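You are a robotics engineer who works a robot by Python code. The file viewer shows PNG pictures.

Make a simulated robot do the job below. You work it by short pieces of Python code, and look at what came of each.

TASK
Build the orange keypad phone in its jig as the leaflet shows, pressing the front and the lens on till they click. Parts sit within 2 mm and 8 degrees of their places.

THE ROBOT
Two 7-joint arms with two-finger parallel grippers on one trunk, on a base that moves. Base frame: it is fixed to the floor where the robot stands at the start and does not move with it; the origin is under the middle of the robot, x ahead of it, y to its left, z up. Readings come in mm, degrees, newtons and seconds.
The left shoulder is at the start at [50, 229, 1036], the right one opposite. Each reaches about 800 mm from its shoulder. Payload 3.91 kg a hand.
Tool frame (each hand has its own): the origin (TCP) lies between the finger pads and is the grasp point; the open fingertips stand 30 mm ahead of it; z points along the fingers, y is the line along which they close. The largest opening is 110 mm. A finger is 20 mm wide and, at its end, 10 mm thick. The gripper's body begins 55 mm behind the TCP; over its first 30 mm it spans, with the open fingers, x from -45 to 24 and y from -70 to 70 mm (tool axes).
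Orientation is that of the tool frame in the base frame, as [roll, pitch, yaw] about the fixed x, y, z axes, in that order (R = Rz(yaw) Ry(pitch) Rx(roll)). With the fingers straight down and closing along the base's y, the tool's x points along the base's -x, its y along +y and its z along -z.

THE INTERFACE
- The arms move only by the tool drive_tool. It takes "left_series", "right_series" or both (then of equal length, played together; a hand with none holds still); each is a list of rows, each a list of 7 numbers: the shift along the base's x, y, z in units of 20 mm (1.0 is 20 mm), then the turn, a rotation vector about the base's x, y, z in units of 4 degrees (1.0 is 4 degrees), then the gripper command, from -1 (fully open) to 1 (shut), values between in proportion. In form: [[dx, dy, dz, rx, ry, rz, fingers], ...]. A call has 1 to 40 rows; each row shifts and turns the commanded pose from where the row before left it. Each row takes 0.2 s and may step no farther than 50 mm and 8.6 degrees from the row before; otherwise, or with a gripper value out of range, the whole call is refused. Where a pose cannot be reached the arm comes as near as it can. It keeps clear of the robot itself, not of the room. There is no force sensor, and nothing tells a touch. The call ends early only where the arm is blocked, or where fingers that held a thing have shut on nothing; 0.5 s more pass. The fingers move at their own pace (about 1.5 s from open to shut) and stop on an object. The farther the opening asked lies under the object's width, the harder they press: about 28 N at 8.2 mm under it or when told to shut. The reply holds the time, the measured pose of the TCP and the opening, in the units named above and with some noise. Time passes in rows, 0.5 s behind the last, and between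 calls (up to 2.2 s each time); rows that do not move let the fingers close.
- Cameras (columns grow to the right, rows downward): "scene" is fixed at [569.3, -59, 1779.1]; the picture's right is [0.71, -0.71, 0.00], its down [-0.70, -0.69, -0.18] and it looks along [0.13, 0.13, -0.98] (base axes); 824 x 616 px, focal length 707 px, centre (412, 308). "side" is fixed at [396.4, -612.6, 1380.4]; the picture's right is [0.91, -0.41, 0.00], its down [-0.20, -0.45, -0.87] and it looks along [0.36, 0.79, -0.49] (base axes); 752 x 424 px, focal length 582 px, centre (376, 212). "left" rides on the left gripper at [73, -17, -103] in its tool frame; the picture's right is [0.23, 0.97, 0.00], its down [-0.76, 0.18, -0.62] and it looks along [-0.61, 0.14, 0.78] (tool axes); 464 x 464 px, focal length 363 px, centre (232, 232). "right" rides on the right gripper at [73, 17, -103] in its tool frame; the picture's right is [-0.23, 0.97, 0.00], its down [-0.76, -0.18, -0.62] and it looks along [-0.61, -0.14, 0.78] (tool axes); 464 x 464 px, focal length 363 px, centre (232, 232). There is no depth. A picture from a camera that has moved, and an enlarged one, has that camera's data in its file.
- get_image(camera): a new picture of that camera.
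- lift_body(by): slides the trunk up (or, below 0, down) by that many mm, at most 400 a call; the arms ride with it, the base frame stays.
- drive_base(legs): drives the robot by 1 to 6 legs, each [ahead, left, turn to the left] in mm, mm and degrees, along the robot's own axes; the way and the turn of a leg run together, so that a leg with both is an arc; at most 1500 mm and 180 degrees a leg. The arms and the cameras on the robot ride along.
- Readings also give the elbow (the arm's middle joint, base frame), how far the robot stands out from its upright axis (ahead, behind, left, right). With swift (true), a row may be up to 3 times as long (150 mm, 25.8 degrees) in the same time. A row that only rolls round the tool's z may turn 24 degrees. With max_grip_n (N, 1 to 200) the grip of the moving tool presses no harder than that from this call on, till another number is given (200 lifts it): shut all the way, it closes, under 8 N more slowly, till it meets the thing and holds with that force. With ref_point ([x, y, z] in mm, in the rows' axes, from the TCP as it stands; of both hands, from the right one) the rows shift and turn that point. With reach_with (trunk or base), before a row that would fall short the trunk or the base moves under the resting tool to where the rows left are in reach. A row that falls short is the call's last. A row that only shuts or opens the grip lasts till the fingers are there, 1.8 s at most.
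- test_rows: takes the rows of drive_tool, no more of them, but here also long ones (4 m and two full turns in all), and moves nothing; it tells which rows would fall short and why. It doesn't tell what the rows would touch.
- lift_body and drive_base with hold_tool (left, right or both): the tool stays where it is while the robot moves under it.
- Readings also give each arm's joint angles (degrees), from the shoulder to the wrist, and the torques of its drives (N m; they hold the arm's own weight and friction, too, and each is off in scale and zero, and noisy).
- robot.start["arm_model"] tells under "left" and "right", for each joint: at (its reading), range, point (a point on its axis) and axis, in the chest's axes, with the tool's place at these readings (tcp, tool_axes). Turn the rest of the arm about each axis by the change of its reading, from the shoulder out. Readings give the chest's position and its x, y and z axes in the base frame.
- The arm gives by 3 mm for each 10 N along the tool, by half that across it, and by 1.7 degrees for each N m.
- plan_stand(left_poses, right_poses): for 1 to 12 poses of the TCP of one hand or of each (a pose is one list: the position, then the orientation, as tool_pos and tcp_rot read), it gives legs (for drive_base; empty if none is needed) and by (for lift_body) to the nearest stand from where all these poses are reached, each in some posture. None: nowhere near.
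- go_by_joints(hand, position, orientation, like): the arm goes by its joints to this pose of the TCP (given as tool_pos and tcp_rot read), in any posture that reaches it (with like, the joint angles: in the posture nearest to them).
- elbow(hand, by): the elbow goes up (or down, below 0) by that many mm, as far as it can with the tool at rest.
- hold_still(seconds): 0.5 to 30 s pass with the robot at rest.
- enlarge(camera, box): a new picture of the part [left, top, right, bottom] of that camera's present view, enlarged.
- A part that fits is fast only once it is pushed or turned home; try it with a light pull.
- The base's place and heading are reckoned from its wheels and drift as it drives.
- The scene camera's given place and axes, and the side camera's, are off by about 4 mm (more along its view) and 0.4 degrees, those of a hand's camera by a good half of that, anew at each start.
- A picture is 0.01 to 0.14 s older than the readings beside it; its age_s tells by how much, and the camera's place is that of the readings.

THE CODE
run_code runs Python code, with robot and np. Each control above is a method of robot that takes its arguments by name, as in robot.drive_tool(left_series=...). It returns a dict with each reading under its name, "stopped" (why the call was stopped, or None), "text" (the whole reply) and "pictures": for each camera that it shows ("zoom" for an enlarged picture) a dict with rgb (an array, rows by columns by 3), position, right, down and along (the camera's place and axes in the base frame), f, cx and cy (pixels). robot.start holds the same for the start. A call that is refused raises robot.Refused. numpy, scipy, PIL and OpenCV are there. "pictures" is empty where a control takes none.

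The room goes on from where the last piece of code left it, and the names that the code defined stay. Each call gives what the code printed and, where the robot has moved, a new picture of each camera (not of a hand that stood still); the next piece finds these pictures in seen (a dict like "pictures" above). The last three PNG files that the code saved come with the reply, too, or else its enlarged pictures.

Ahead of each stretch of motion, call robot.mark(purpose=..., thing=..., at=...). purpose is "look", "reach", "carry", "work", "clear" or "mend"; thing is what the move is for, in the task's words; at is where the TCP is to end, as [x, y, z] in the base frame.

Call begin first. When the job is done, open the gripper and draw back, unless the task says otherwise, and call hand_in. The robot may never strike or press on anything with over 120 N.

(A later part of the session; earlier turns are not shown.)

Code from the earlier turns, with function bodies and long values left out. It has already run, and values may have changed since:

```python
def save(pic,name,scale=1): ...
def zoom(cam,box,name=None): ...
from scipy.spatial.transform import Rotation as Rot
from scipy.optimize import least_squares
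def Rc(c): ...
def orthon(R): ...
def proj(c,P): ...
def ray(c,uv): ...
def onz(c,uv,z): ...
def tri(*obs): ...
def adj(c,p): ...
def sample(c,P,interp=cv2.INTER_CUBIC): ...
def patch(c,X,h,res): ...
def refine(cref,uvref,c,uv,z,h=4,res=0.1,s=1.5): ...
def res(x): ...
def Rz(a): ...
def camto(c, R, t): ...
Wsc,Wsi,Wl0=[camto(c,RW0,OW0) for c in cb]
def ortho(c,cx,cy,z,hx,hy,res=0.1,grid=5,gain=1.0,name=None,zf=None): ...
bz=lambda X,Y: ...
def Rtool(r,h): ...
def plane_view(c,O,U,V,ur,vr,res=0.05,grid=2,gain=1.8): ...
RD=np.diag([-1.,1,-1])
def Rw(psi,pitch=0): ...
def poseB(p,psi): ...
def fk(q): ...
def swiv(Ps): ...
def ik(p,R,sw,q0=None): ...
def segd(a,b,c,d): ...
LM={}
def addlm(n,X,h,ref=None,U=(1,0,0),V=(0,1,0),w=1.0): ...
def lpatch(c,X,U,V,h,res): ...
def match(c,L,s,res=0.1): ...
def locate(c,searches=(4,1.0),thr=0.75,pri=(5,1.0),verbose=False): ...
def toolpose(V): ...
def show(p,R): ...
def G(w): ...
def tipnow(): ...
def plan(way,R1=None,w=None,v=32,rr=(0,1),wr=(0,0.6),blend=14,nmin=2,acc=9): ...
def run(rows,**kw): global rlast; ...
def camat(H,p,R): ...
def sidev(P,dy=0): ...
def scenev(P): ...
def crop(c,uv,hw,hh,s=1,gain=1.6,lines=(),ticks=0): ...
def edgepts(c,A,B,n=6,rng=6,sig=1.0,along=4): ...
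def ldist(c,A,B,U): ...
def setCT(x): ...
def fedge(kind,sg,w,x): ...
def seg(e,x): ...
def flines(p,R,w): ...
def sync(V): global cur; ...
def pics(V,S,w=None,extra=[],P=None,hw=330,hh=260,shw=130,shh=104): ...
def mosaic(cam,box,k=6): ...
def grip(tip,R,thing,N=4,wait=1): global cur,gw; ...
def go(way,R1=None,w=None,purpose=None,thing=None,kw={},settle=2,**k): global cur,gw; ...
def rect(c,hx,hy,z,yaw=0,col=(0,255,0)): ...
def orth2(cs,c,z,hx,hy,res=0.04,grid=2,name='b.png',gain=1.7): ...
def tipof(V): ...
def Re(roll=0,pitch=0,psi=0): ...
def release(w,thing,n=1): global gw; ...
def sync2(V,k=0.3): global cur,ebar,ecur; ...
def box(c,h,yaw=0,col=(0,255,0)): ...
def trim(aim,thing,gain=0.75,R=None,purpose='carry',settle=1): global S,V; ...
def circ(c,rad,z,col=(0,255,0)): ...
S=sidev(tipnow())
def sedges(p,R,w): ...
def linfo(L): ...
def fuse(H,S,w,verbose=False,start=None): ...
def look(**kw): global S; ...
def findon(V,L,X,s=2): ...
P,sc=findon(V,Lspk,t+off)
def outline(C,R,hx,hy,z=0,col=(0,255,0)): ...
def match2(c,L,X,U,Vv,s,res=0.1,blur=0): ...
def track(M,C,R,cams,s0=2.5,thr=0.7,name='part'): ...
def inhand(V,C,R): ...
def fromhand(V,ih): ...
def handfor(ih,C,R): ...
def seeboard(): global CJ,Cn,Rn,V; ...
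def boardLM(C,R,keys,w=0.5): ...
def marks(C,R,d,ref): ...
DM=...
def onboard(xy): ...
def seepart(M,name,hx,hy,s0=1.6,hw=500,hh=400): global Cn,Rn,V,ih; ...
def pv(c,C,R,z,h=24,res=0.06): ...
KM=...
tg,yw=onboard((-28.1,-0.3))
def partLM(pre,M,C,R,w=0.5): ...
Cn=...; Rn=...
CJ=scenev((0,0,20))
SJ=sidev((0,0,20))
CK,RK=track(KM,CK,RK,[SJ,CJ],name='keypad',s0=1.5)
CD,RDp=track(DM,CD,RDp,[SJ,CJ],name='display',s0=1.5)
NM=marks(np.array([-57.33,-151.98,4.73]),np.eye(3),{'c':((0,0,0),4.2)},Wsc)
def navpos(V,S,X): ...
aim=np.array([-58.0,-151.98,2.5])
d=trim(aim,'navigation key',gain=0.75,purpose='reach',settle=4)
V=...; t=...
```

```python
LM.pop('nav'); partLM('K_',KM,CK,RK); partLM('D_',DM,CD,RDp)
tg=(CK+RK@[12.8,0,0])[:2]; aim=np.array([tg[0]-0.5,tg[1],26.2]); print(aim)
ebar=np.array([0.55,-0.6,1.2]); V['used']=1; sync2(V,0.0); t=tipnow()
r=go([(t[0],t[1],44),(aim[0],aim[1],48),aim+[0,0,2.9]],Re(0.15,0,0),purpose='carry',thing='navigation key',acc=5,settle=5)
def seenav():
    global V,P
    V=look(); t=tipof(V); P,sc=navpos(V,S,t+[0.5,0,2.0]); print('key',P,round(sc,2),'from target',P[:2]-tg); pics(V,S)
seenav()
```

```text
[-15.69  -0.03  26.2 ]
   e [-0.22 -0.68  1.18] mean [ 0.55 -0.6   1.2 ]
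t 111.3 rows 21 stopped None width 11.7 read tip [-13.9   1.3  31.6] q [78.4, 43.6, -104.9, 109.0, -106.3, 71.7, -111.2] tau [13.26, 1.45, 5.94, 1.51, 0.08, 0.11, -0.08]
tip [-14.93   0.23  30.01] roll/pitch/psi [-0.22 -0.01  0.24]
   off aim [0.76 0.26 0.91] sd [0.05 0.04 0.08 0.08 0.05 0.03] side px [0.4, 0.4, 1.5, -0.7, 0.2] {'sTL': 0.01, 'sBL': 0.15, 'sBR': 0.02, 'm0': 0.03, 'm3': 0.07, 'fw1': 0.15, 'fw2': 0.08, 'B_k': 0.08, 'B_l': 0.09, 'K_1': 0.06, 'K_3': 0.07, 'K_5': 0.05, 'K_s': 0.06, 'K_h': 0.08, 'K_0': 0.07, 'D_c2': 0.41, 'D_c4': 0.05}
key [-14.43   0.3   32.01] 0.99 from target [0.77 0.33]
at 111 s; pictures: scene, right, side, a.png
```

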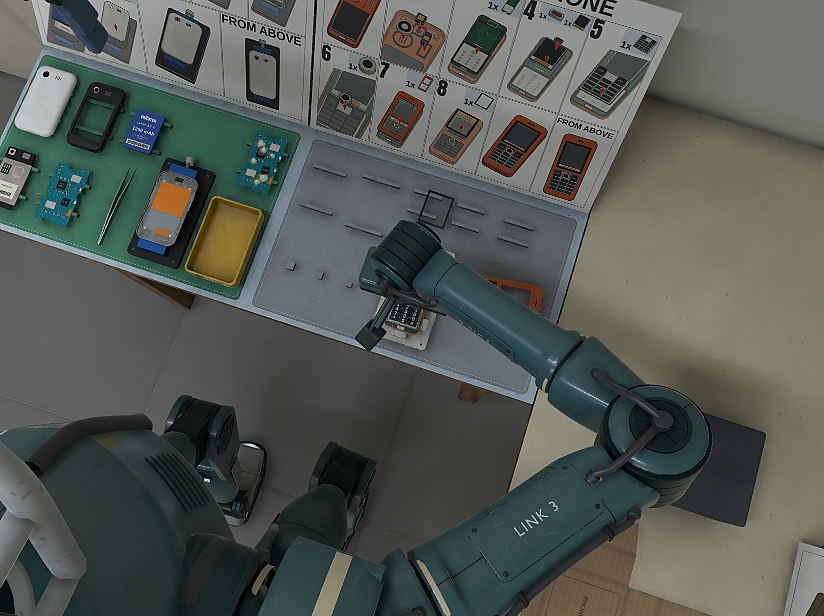

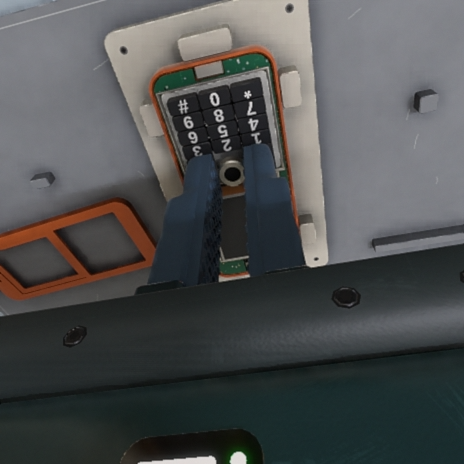

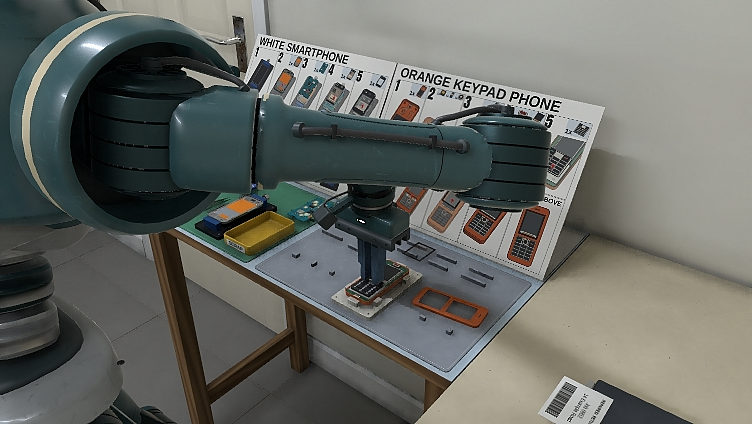

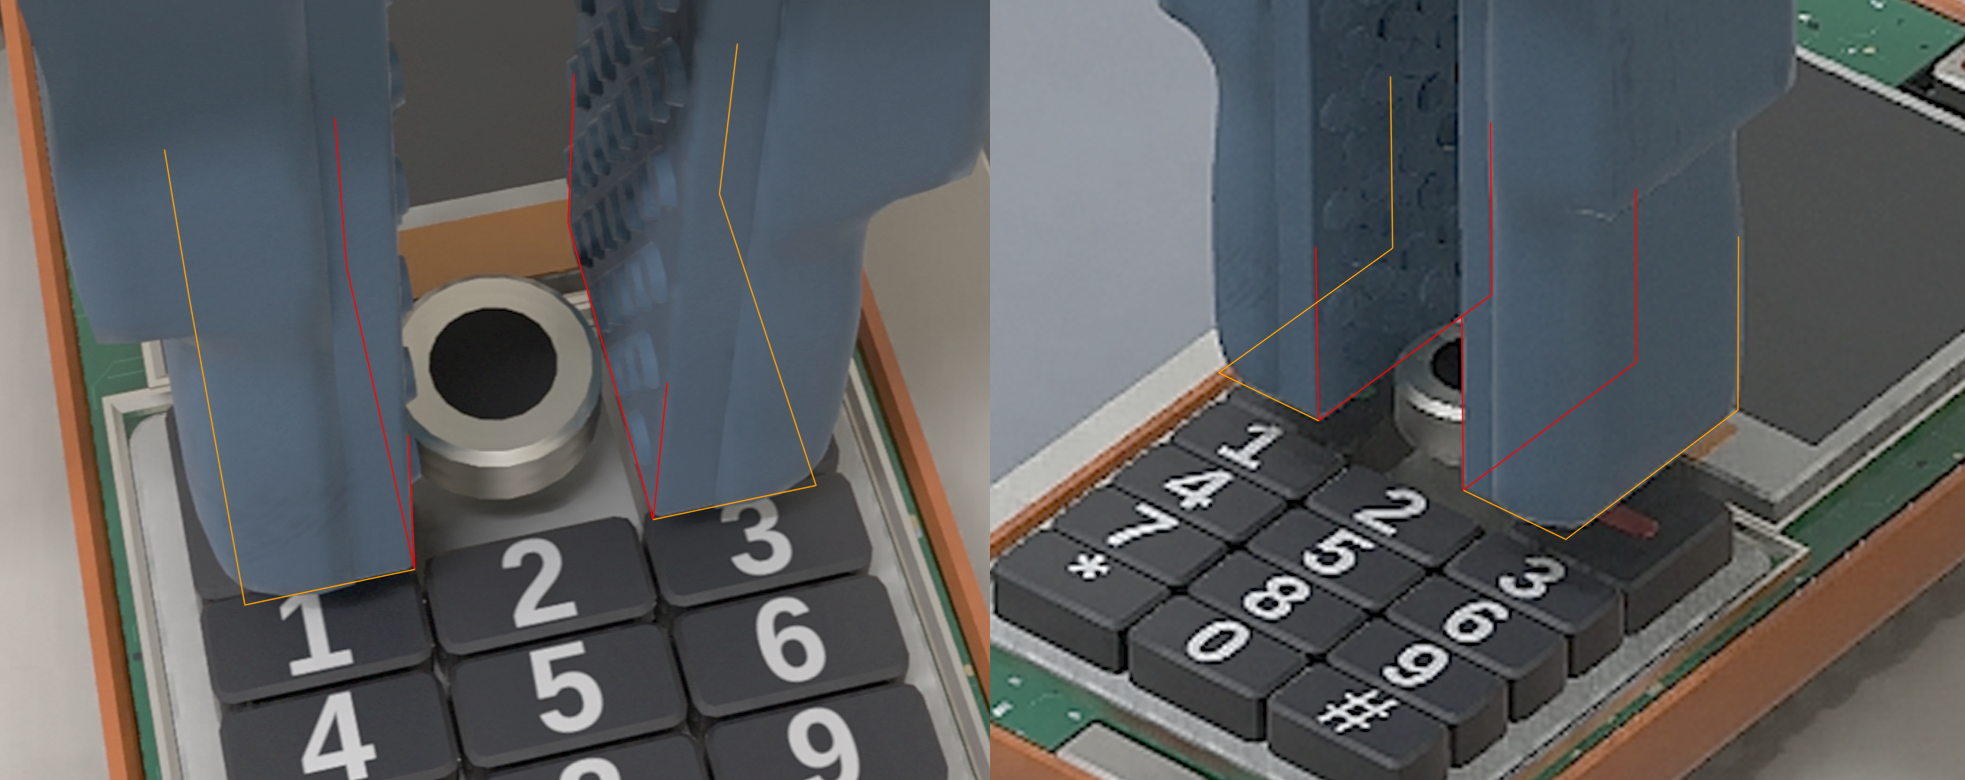

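```python
sync2(V,0.45)
r=go([aim+[0.05,0,0.2]],None,purpose='carry',thing='navigation key',acc=2,settle=6)
seenav()
if abs(P[0]-tg[0])<0.4 and abs(P[1]-tg[1])<0.7 and tipof(V)[2]<27.0:
    release(16,'navigation key'); V=look(); pics(V,S,extra=[circ(tg,6,25.0)])
```

```text
e [ 1.31 -0.34  2.11] mean [ 0.7  -0.55  1.38]
t 113.4 rows 10 stopped None width 11.7 read tip [-13.3  -0.1  28.8] q [78.0, 43.5, -105.1, 108.8, -106.7, 71.3, -111.1] tau [12.93, 0.92, 5.97, 1.77, 0.09, 0.07, -0.09]
tip [-15.53  -0.27  26.41] roll/pitch/psi [-0.14 -0.19  0.22]
   off aim [ 0.12 -0.24  0.01] sd [0.05 0.04 0.08 0.1  0.06 0.03] side px [0.3, 0.4, 1.5, -0.9, 0.4] {'sTL': 0.07, 'sBL': 0.06, 'sBR': 0.07, 'm0': 0.14, 'm3': 0.04, 'fw1': 0.14, 'fw2': 0.05, 'B_k': 0.08, 'B_l': 0.13, 'K_5': 0.08, 'K_s': 0.1, 'K_h': 0.11, 'K_0': 0.1, 'D_c4': 0.15}
key [-15.03  -0.2   28.41] 0.99 from target [ 0.17 -0.17]
t 114.0 rows 1 stopped None width 15.9 read tip [-13.3  -0.1  28.8] q [78.0, 43.5, -105.1, 108.8, -106.7, 71.3, -111.1] tau [12.98, 1.19, 5.19, 1.6, 0.08, 0.11, -0.14]
tip [-15.49  -0.24  26.35] roll/pitch/psi [-0.23 -0.06  0.23]
   off aim [ 0.16 -0.21 -0.05] sd [0.04 0.04 0.08 0.09 0.08 0.04] side px [0.5, 0.2, 1.3, -0.4, -0.0] {'sBL': 0.05, 'sBR': 0.05, 'm0': 0.01, 'm3': 0.0, 'fw2': 0.08, 'B_k': 0.09, 'B_l': 0.07, 'K_5': 0.06, 'K_s': 0.07, 'K_h': 0.08, 'K_0': 0.07, 'D_c4': 0.04}
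at 114 s; pictures: scene, right, side, a.png
```

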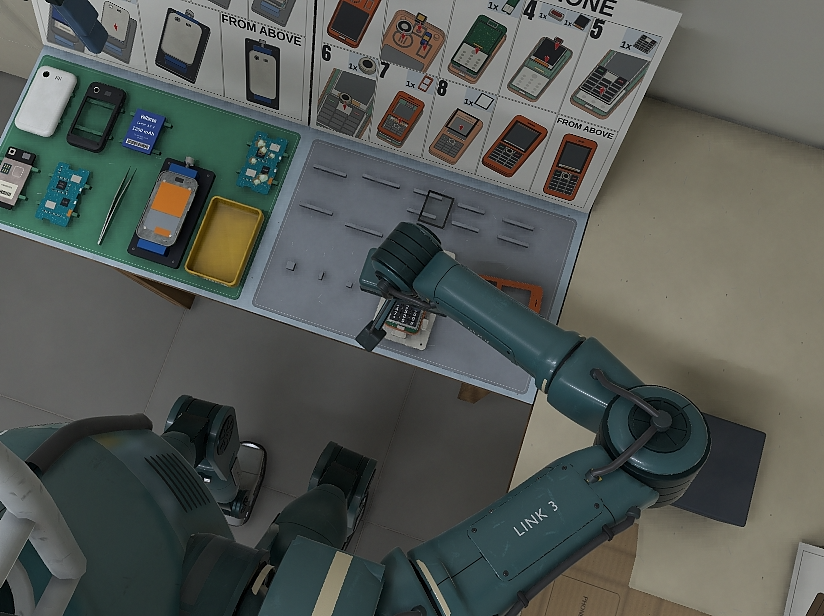

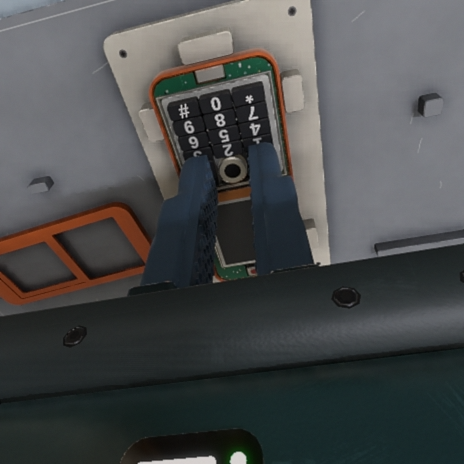

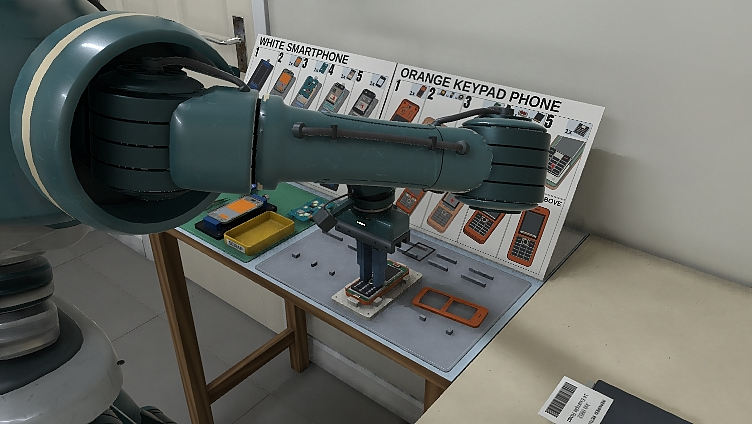

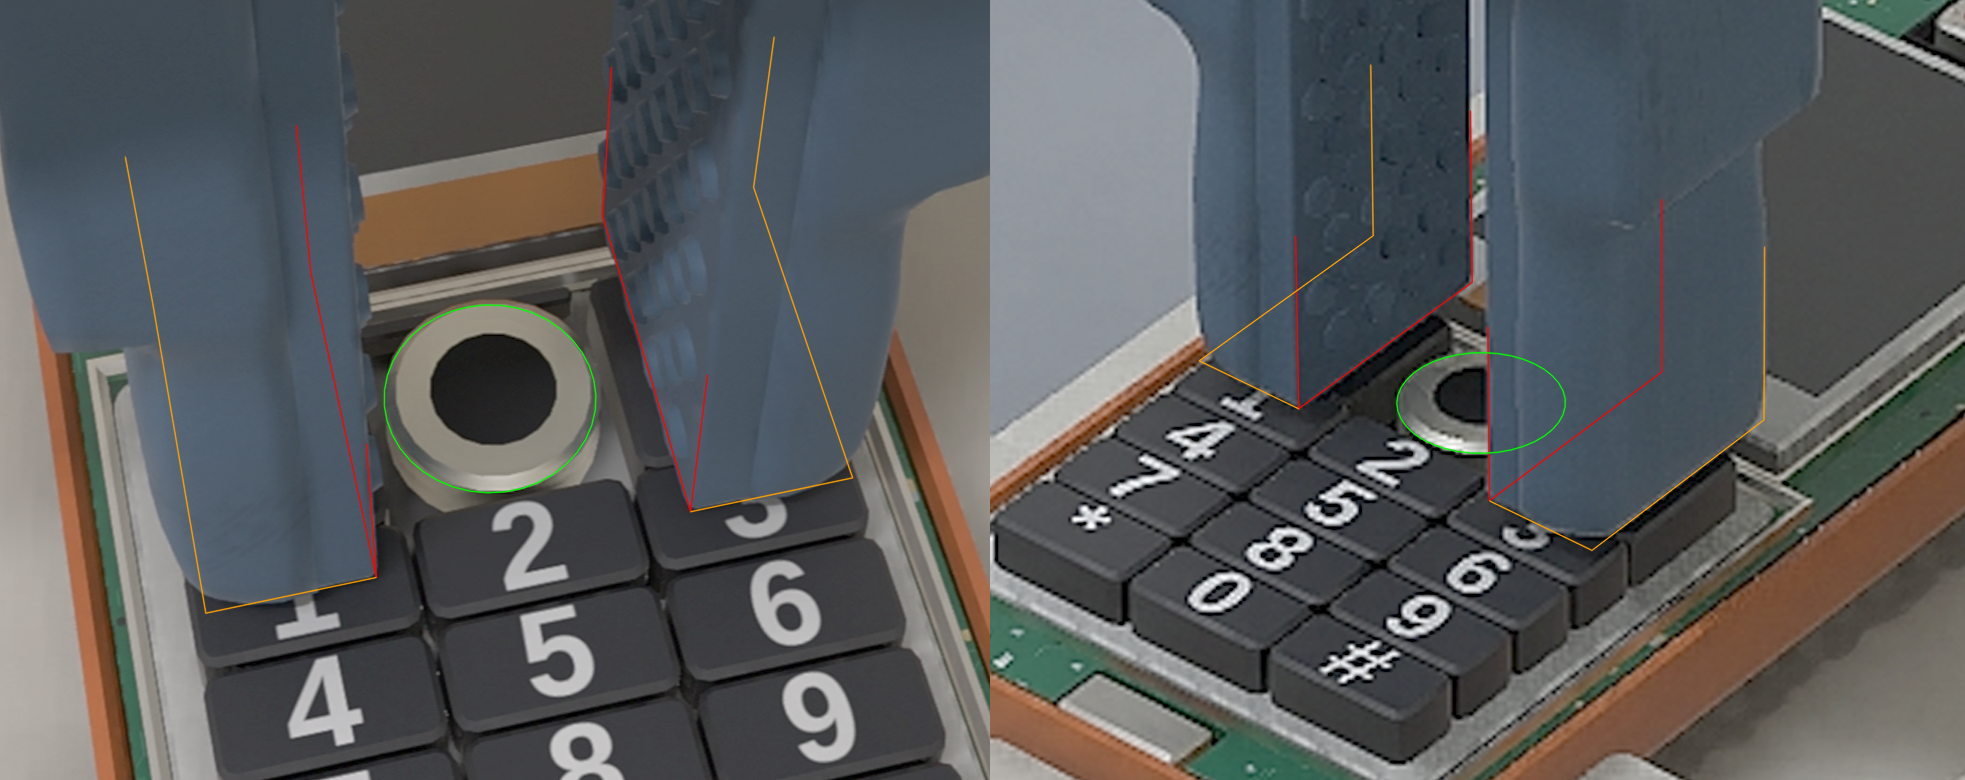

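```python
def fitedges(segs,C,R,cams,rngs=(8,4,3),pri=(2,2,2,2,2,2),name='part',minn=2):
    """segs: list of (A,B,[camera indexes]) in the part's frame"""
    x=np.zeros(6); P=lambda x:(C+x[:3],Rot.from_rotvec(np.radians(x[3:])).as_matrix()@R)
    mm=[np.linalg.norm(C-c['position'])/c['f'] for c in cams]
    for rg in rngs:
        C1,R1=P(x); ob=[]
        for A,B,ci in segs:
            for i in ci:
                if i<len(cams):
                    U=edgepts(cams[i],C1+R1@A,C1+R1@B,n=5,rng=max(1.8,rg*0.1/mm[i]),along=3,sig=1.0 if mm[i]<0.15 else 0.7)
                    if len(U)>=minn: ob.append((i,np.array(A,float),np.array(B,float),U))
        def parts(x):
            C1,R1=P(x); return [ldist(cams[i],C1+R1@A,C1+R1@B,U)*mm[i] for i,A,B,U in ob]
        x=least_squares(lambda x:np.r_[np.concatenate(parts(x))/0.1,x/np.array(pri)],x,loss='cauchy').x
    C1,R1=P(x); print(name,'at',C1.round(2),'rpy',Rot.from_matrix(R1).as_euler('xyz',degrees=True).round(2),[(o[0],round(float(np.median(e)),2)) for o,e in zip(ob,parts(x))])
    return C1,R1
Cf=np.array([34.3,-116.6,4.66]); Rf=Rz(-83.16)
aim=Cf.copy(); aim[2]=1.5
ebar=np.array([0.4,-0.7,1.0]); V['used']=1; sync2(V,0.0); t=tipnow()
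r=go([(t[0],t[1],48),(aim[0],aim[1],44),aim+[0,0,0.7]],Rf@RD,w=58,wr=(0.25,0.7),rr=(0.08,0.92),purpose='reach',thing='front',acc=5,settle=5)
V=look(); pics(V,S,extra=[outline(Cf,Rf,57,24.5)],hw=700,hh=560,shw=230,shh=180)
def pvr(c,C,R,z,hu,hv,res=0.08): return plane_view(c,[C[0],C[1],z],-R[:,1],-R[:,0],(-hu,hu),(-hv,hv),res=res,grid=5,gain=1.4)
save(np.hstack([pvr(c,Cf,Rf,4.66,28,60) for c in (V,Wsc,Wsi)]),'b.png')
```

```text
e [ 1.14 -0.66  1.66] mean [ 0.4 -0.7  1. ]
t 118.7 rows 23 stopped None width 58.1 read tip [  34.5 -117.6    2.4] q [72.6, 53.6, -99.7, 94.4, -103.0, 67.8, -52.7] tau [13.18, 2.57, 5.86, 1.15, 0.09, 0.12, -0.12]
tip [  33.37 -117.11    2.07] roll/pitch/psi [ -0.16  -0.   -82.98]
   off aim [-0.93 -0.51 -0.13] sd [0.2  0.11 0.24 0.28 0.14 0.11] side px [None, 0.3, 0.1, 0.6, -1.1] {'mcBR': 0.04, 'fslot': 0.19, 'fw1': 0.05, 'fw2': 0.18}
at 119 s; pictures: scene, right, side, a.png
```

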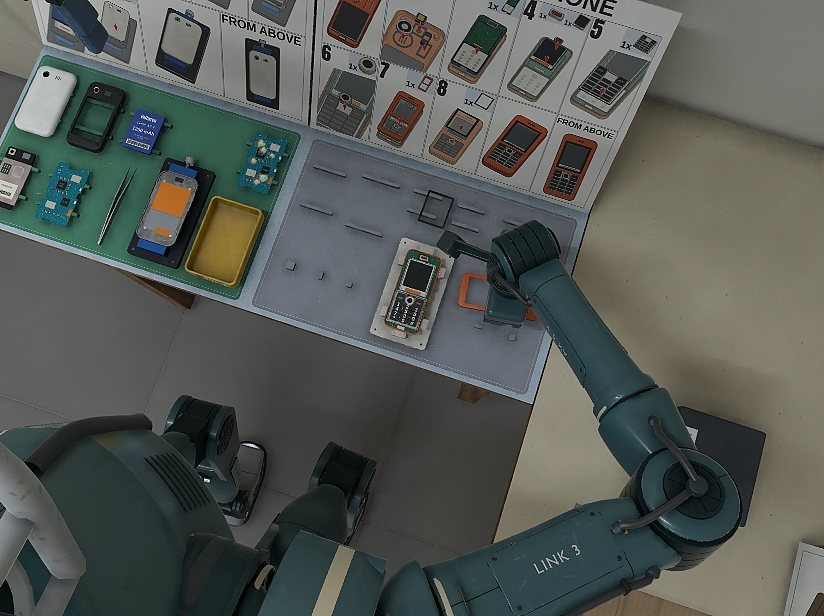

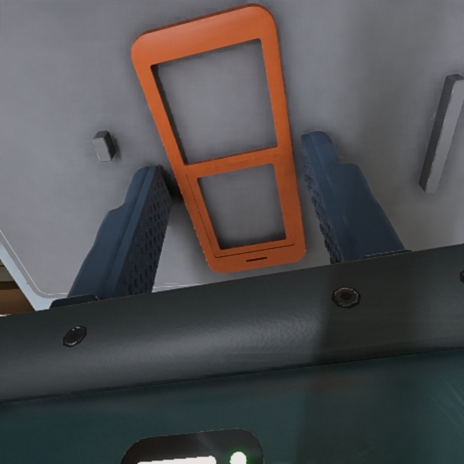

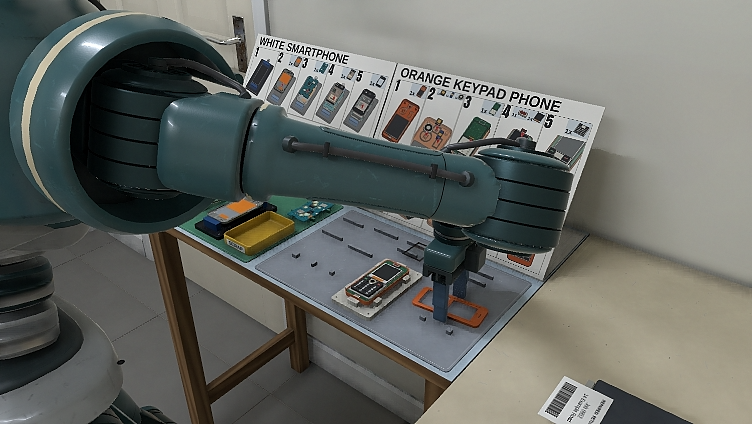

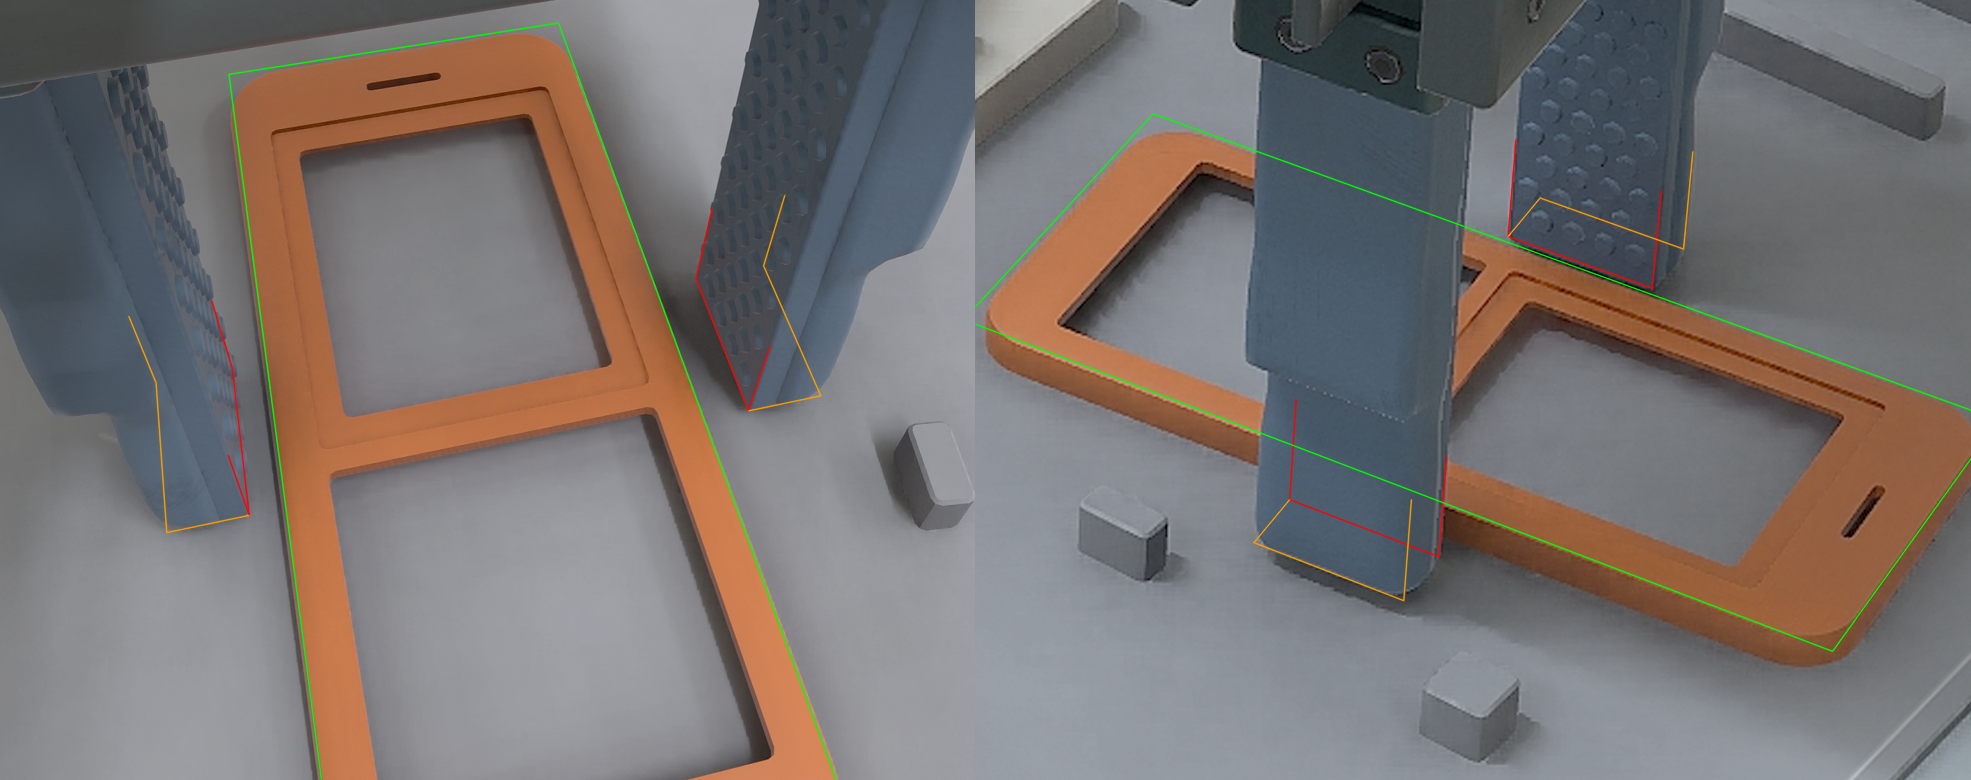

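View /workdir/runs/start0/b.png

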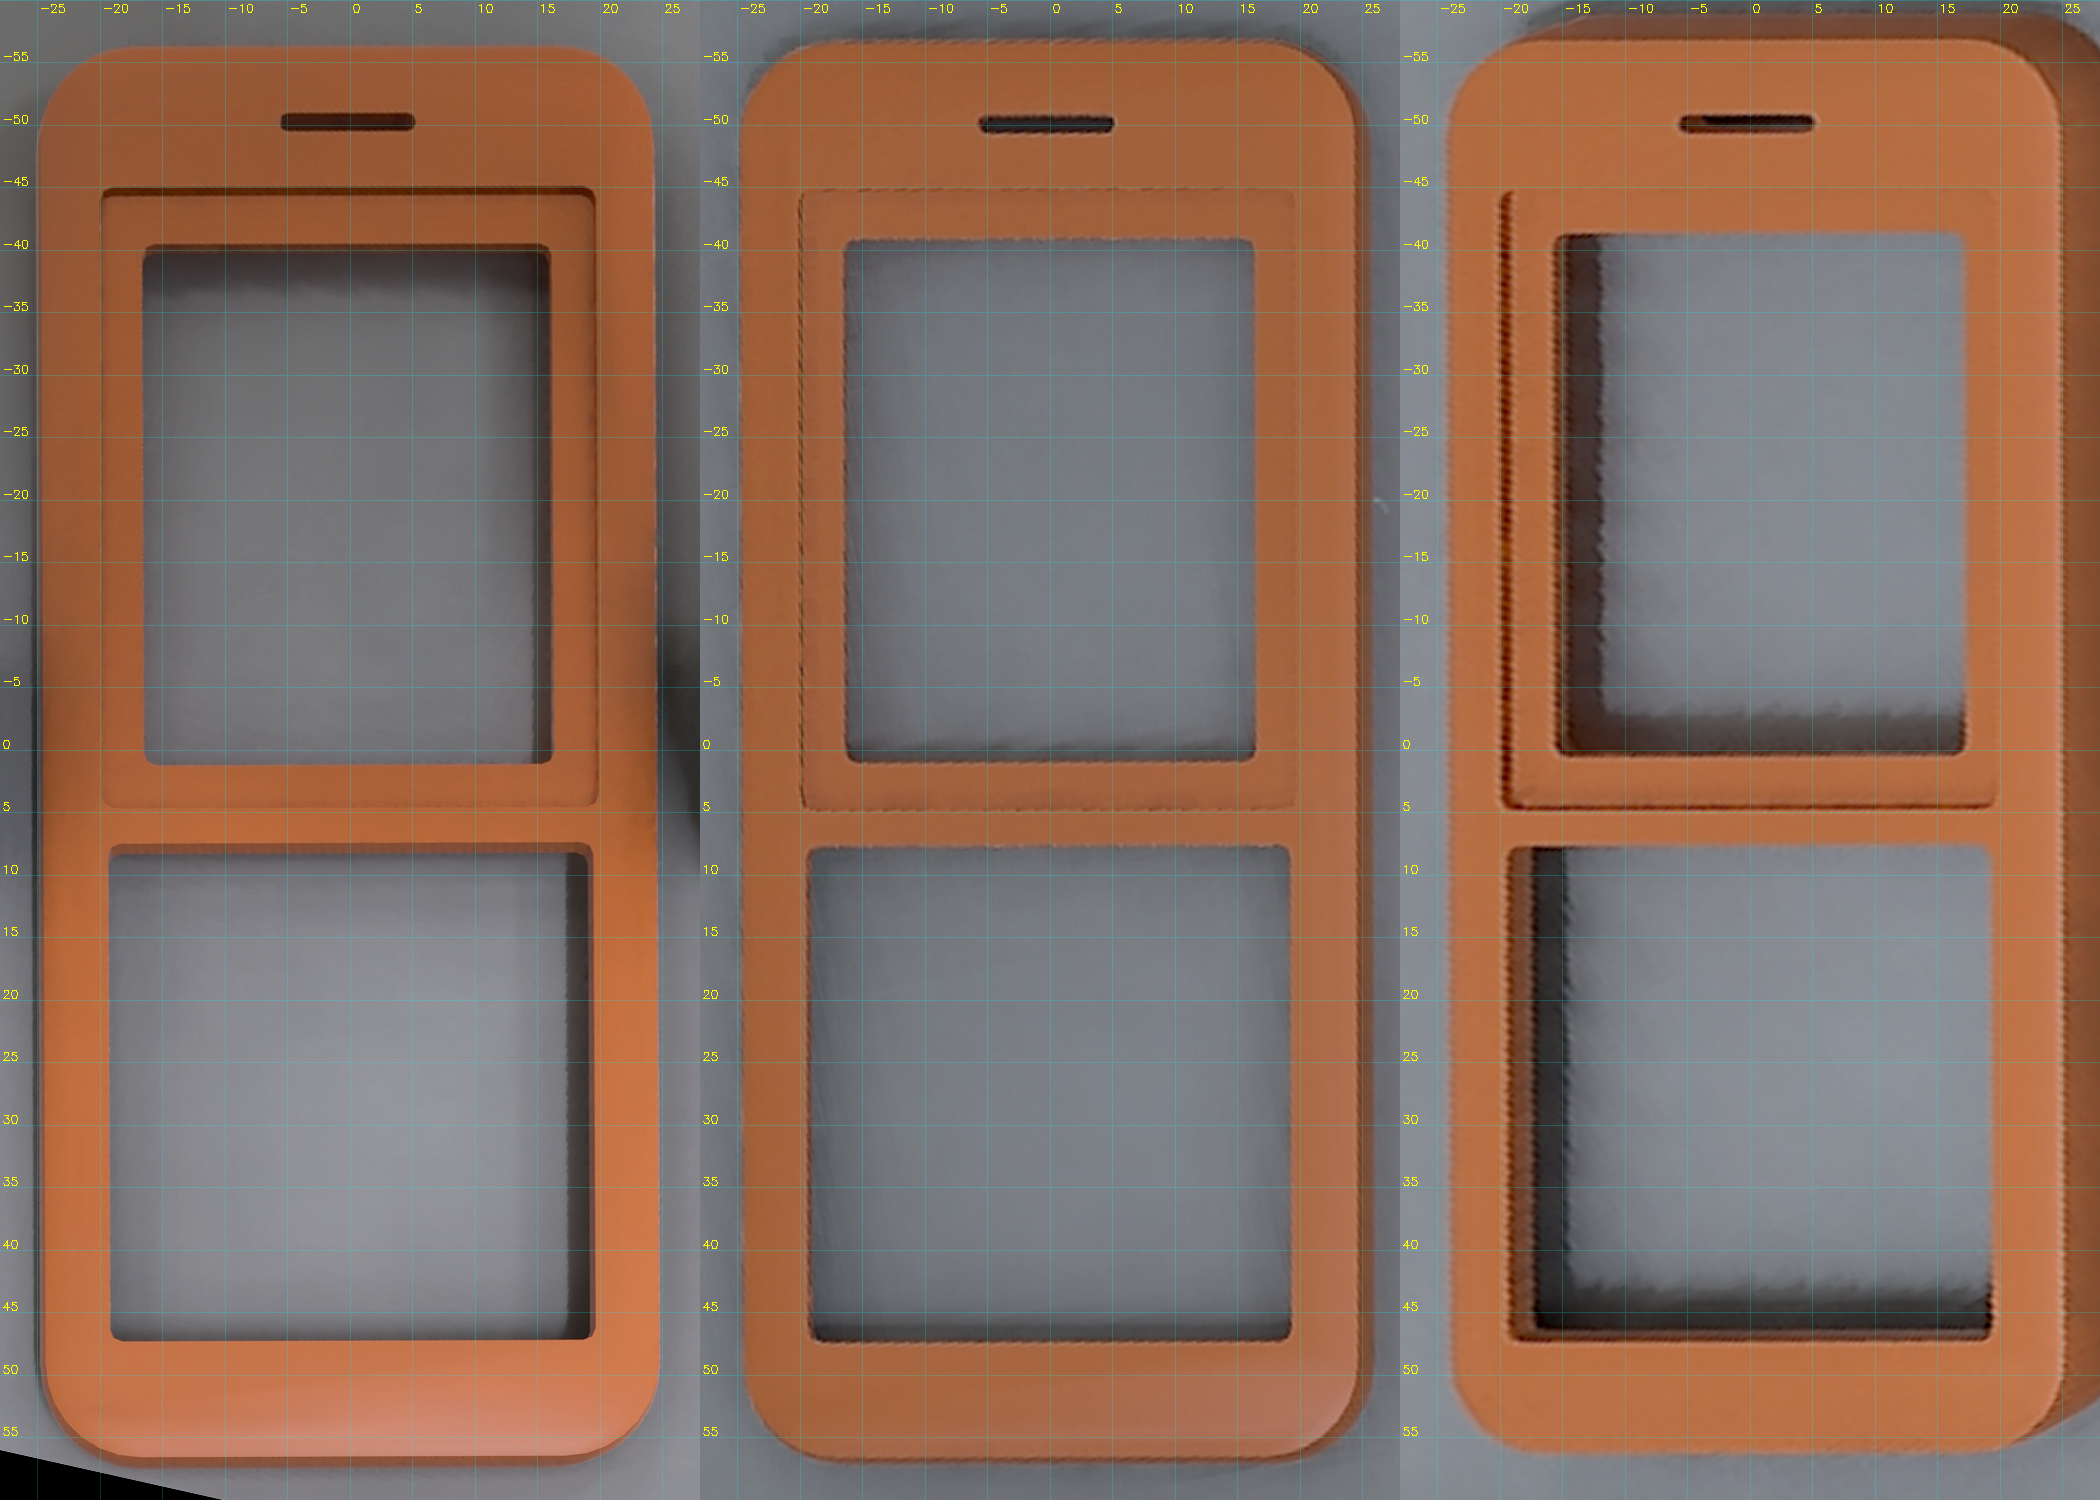

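```python
Cf=np.array([34.35,-116.6,4.66]); Rf=Rz(-82.97)
A_=lambda *a:np.array(a,float)
FS=[(A_(-47.35,14,0),A_(-47.35,-14,0),[0,1,2]),(A_(-44,19.3,0),A_(-12,19.3,0),[0]),(A_(-45,-24.6,0),A_(-18,-24.6,0),[0]),(A_(22,-24.6,0),A_(46,-24.6,0),[0]),
    (A_(56.65,14,0),A_(56.65,-14,0),[0]),(A_(-0.9,13,-0.8),A_(-0.9,-13,-0.8),[0,1]),(A_(3,16.4,-0.8),A_(37,16.4,-0.8),[0]),(A_(-57,14,-4.66),A_(-57,-14,-4.66),[0]),
    (A_(-45,24.6,0),A_(-14,24.6,0),[1,2]),(A_(16,24.6,0),A_(44,24.6,0),[1]),(A_(-44,-19.3,0),A_(-16,-19.3,0),[1,2]),(A_(56.65,-4,0),A_(56.65,-15,0),[1])]
for k in('fslot','fw1','fw2'): LM.pop(k)
Vpre=V; C0,R0=fitedges(FS,Cf,Rf,[V],pri=(2,2,0.1,0.2,0.2,2),name='front before')
grip(None,None,'front',N=22); H=mosaic('right',[0,0,464,310],k=5); V=camat(H,*toolpose(Vpre)); S=sidev(tipnow())
Cn,Rn=fitedges(FS,C0+[-0.8,-0.1,0],R0,[V],pri=(2,2,0.3,1,0.5,2),name='front held'); ih=inhand(V,Cn,Rn); print(ih[0],Rot.from_matrix(RD@ih[1]).as_euler('xyz',degrees=True))
pics(V,S,extra=[outline(Cn,Rn,56.65,24.6)],hw=700,hh=560,shw=230,shh=180)
CJ=scenev((0,0,20)); SJ=sidev((0,0,20)); CK,RK=track(KM,CK,RK,[SJ,CJ],name='keypad',s0=1.5); CD,RDp=track(DM,CD,RDp,[SJ,CJ],name='display',s0=1.5)
print('nav',tri(*[(c,match2(c,NM['c'],A_(-15.1,-0.1,25.55),A_(1,0,0),A_(0,1,0),2)[0]) for c in(SJ,CJ)]))
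save(np.hstack([ortho(c,0,0,20.0,60,28,res=0.08,grid=5,gain=1.6) for c in (CJ,SJ)]),'b.png')
```

```text
front before at [  34.35 -116.64    4.68] rpy [ -0.     0.37 -82.98] [(0, 0.03), (0, 0.02), (0, -0.01), (0, 0.06), (0, 0.04), (0, -0.09), (0, -0.05), (0, -0.01)]
t 119.5 rows 1 stopped None width 49.6 read tip [  34.6 -117.6    2.5] q [72.6, 53.6, -99.7, 94.4, -103.0, 67.8, -52.7] tau [13.2, 2.48, 5.89, 1.13, 0.09, 0.13, -0.06]
front held at [  33.39 -116.75    4.66] rpy [ -0.01   0.43 -82.96] [(0, 0.04), (0, 0.01), (0, -0.01), (0, 0.04), (0, 0.03), (0, -0.07), (0, -0.03), (0, -0.0)]
[ 0.36  0.05 -2.59] [0.15 0.44 0.02]
keypad at [-28.    -0.13  25.26] rpy [0.07 0.03 0.43] n [8, 8] err 0.01 0.05
display at [18.65  0.08 22.83] rpy [-0.    0.07  0.42] n [6, 6] err 0.01 0.05
nav (array([-15.  ,  -0.09,  25.59]), np.float64(0.015475073358225308))
at 120 s; pictures: scene, right, side, a.png, b.png
```

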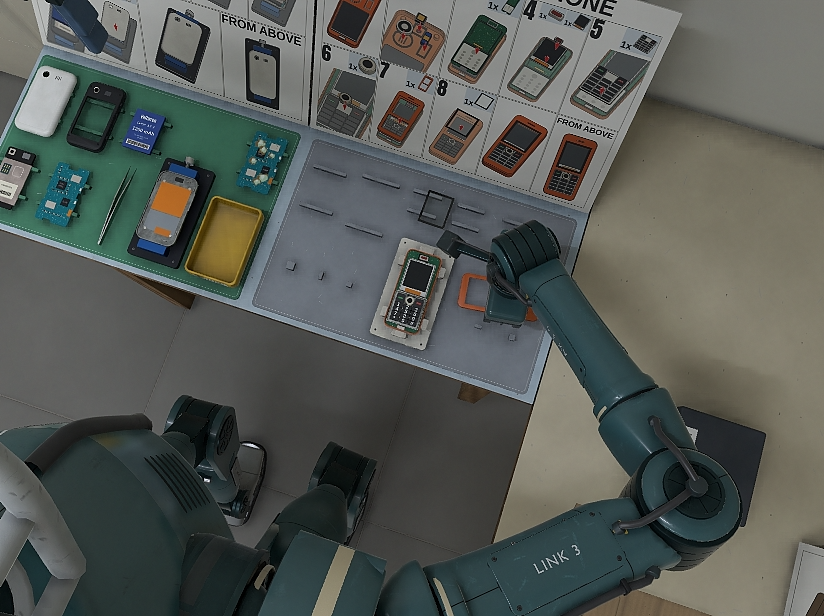

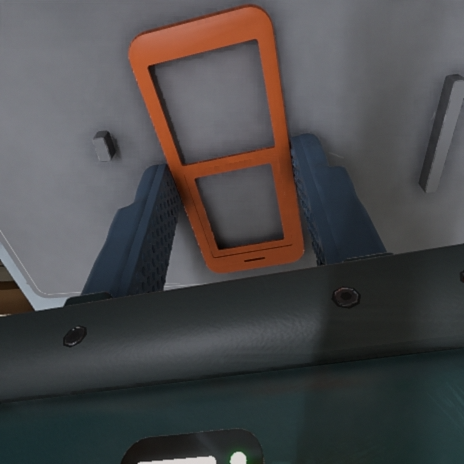

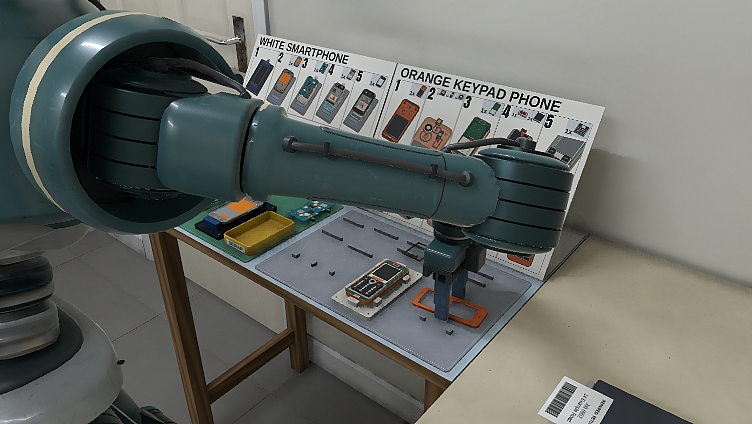

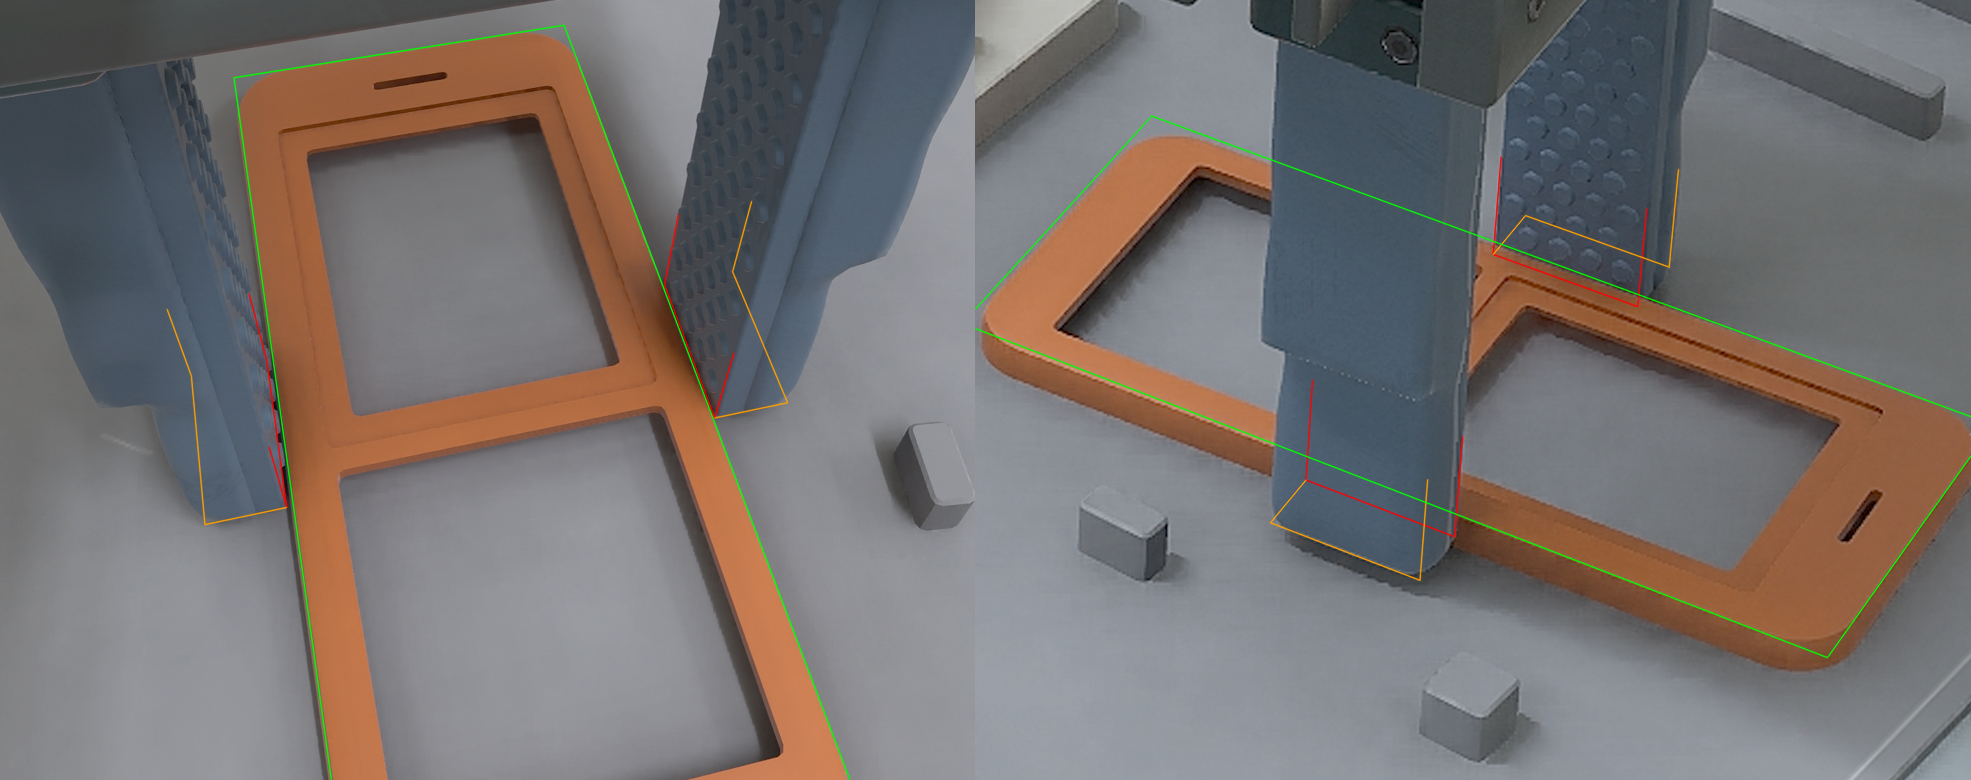

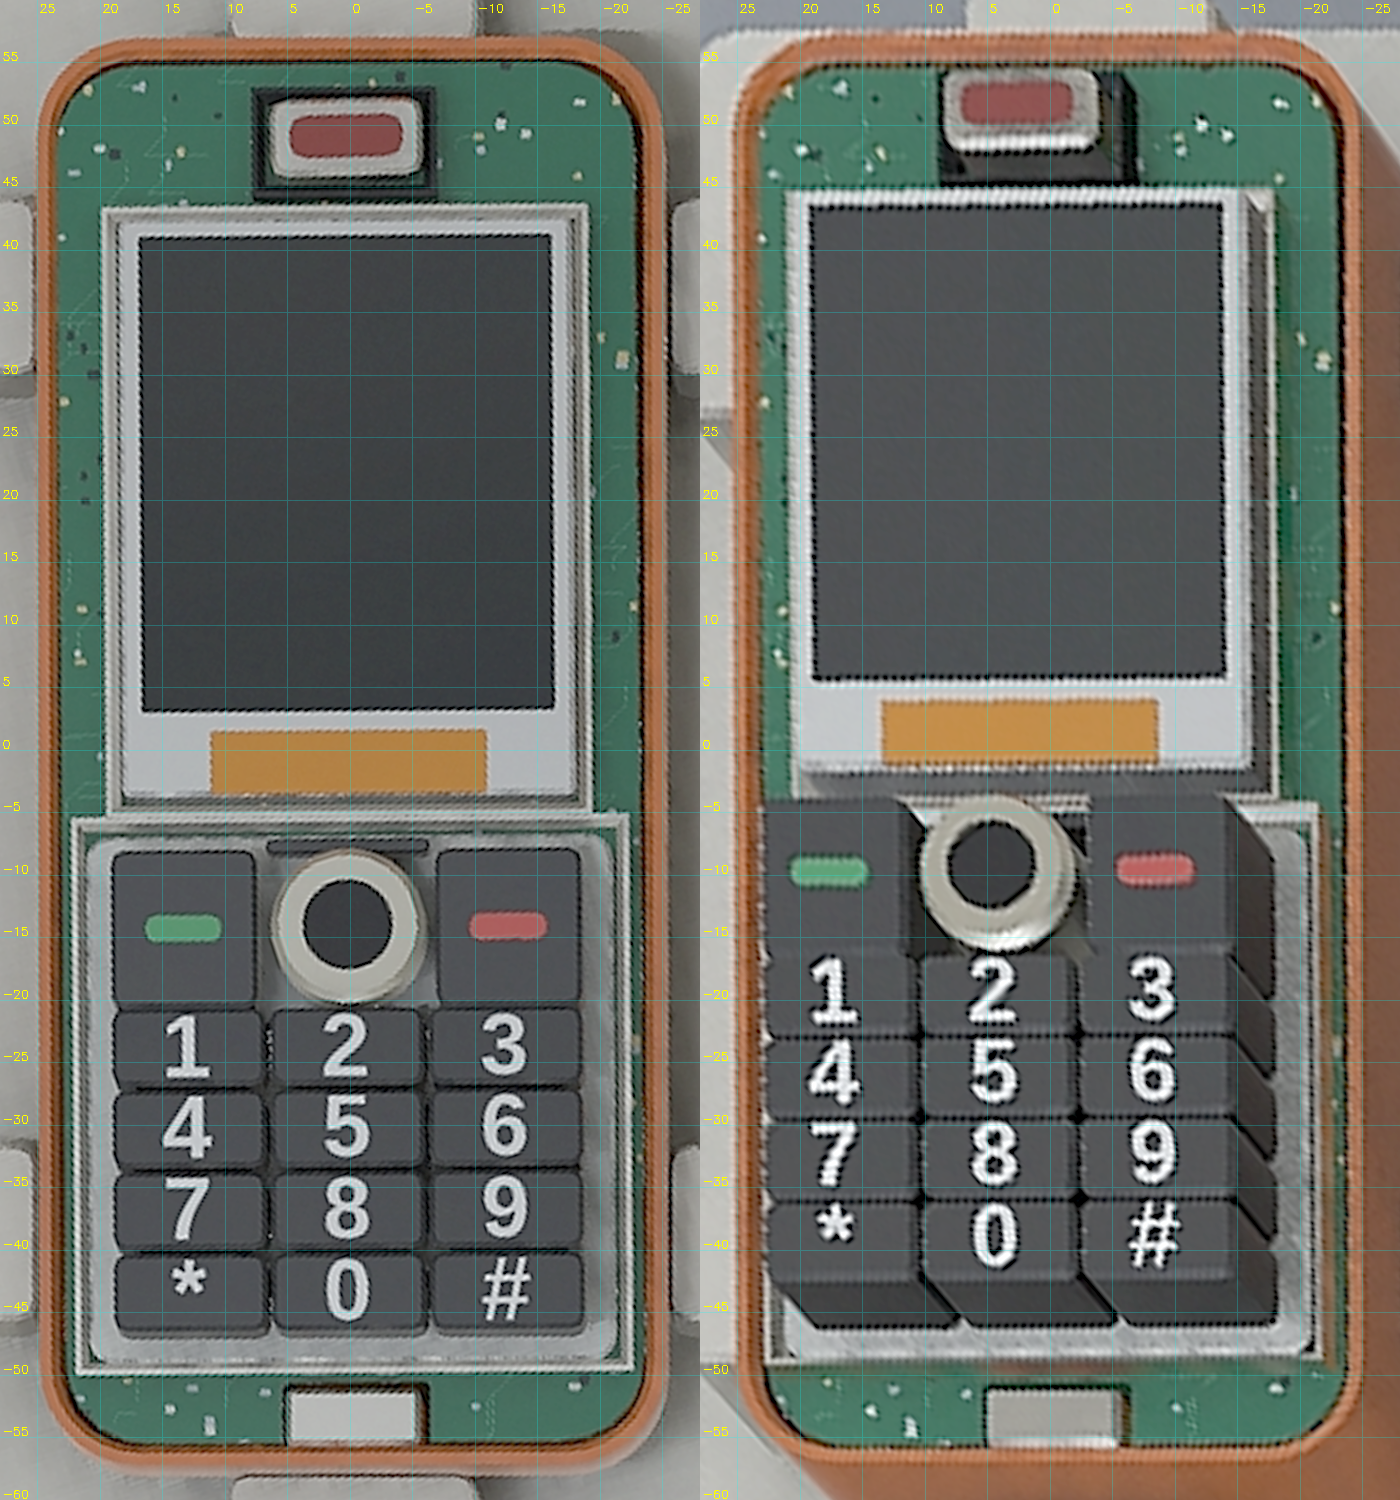

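```python
partLM('K_',KM,CK,RK); partLM('D_',{k:DM[k] for k in('c1','c2')},CD,RDp,w=0.1)
for k in list(LM):
    if k[:2] in('B_','D_'): LM.pop(k)
tg=np.array([-0.25,-0.05]); yw=0.28
aim,Rt=handfor(ih,[tg[0],tg[1],24.7],Rot.from_euler('xyz',[0,0.2,yw],degrees=True).as_matrix()); print(aim)
ebar=np.array([0.9,-0.6,1.5]); V['used']=1; sync2(V,0.0); t=tipnow()
r=go([(t[0],t[1],48),(aim[0],aim[1],52),aim+[0,0,3.6]],Rt,rr=(0.15,0.88),purpose='carry',thing='front',acc=5,settle=5)
def seefront():
    global V,Cn,Rn,CJ,ih
    V=look(); CJ=scenev((0,0,20)); Cn,Rn=fitedges(FS,*fromhand(V,ih),[V,S,CJ],rngs=(6,3),pri=(1,1,1,1,1,1),name='front'); i2=inhand(V,Cn,Rn)
    print('   in hand',i2[0],Rot.from_matrix(RD@i2[1]).as_euler('xyz',degrees=True),'from target',Cn[:2]-tg)
    pics(V,S,extra=[],hw=700,hh=560,shw=230,shh=180); return i2
ih=seefront()
```

```text
[ 0.12 -0.11 22.11]
   e [-0.53 -1.21  0.87] mean [ 0.9 -0.6  1.5]
t 124.8 rows 26 stopped None width 49.6 read tip [ 0.5 -0.7 26.5] q [76.9, 42.2, -103.3, 105.1, -106.0, 71.8, -113.6] tau [13.56, 1.0, 5.87, 1.78, 0.05, 0.12, -0.08]
tip [ 0.    0.11 25.18] roll/pitch/psi [-0.27 -0.06  0.09]
   off aim [-0.12  0.22 -0.53] sd [0.06 0.05 0.1  0.08 0.06 0.03] side px [None, 0.8, 1.2, -1.0, 0.4] {'sTR': 0.01, 'sBR': 0.07, 'm0': 0.02, 'm9': 0.08, 'K_g': 0.05, 'K_r': 0.03, 'K_1': 0.08, 'K_3': 0.06, 'K_5': 0.05, 'K_s': 0.08, 'K_h': 0.07, 'K_0': 0.08}
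front at [-0.3   0.17 27.63] rpy [-0.3   0.41  0.14] [(0, 0.07), (1, -0.01), (2, 0.01), (0, -0.0), (0, -0.16), (0, -0.06), (0, 0.01), (0, -0.05), (1, -0.14), (0, 0.06), (1, 0.18), (2, 0.24), (1, -0.02), (1, -0.03), (2, -0.01), (1, 0.07)]
   in hand [ 0.3   0.05 -2.45] [-0.04  0.47  0.05] from target [-0.05  0.22]
at 125 s; pictures: scene, right, side, a.png
```

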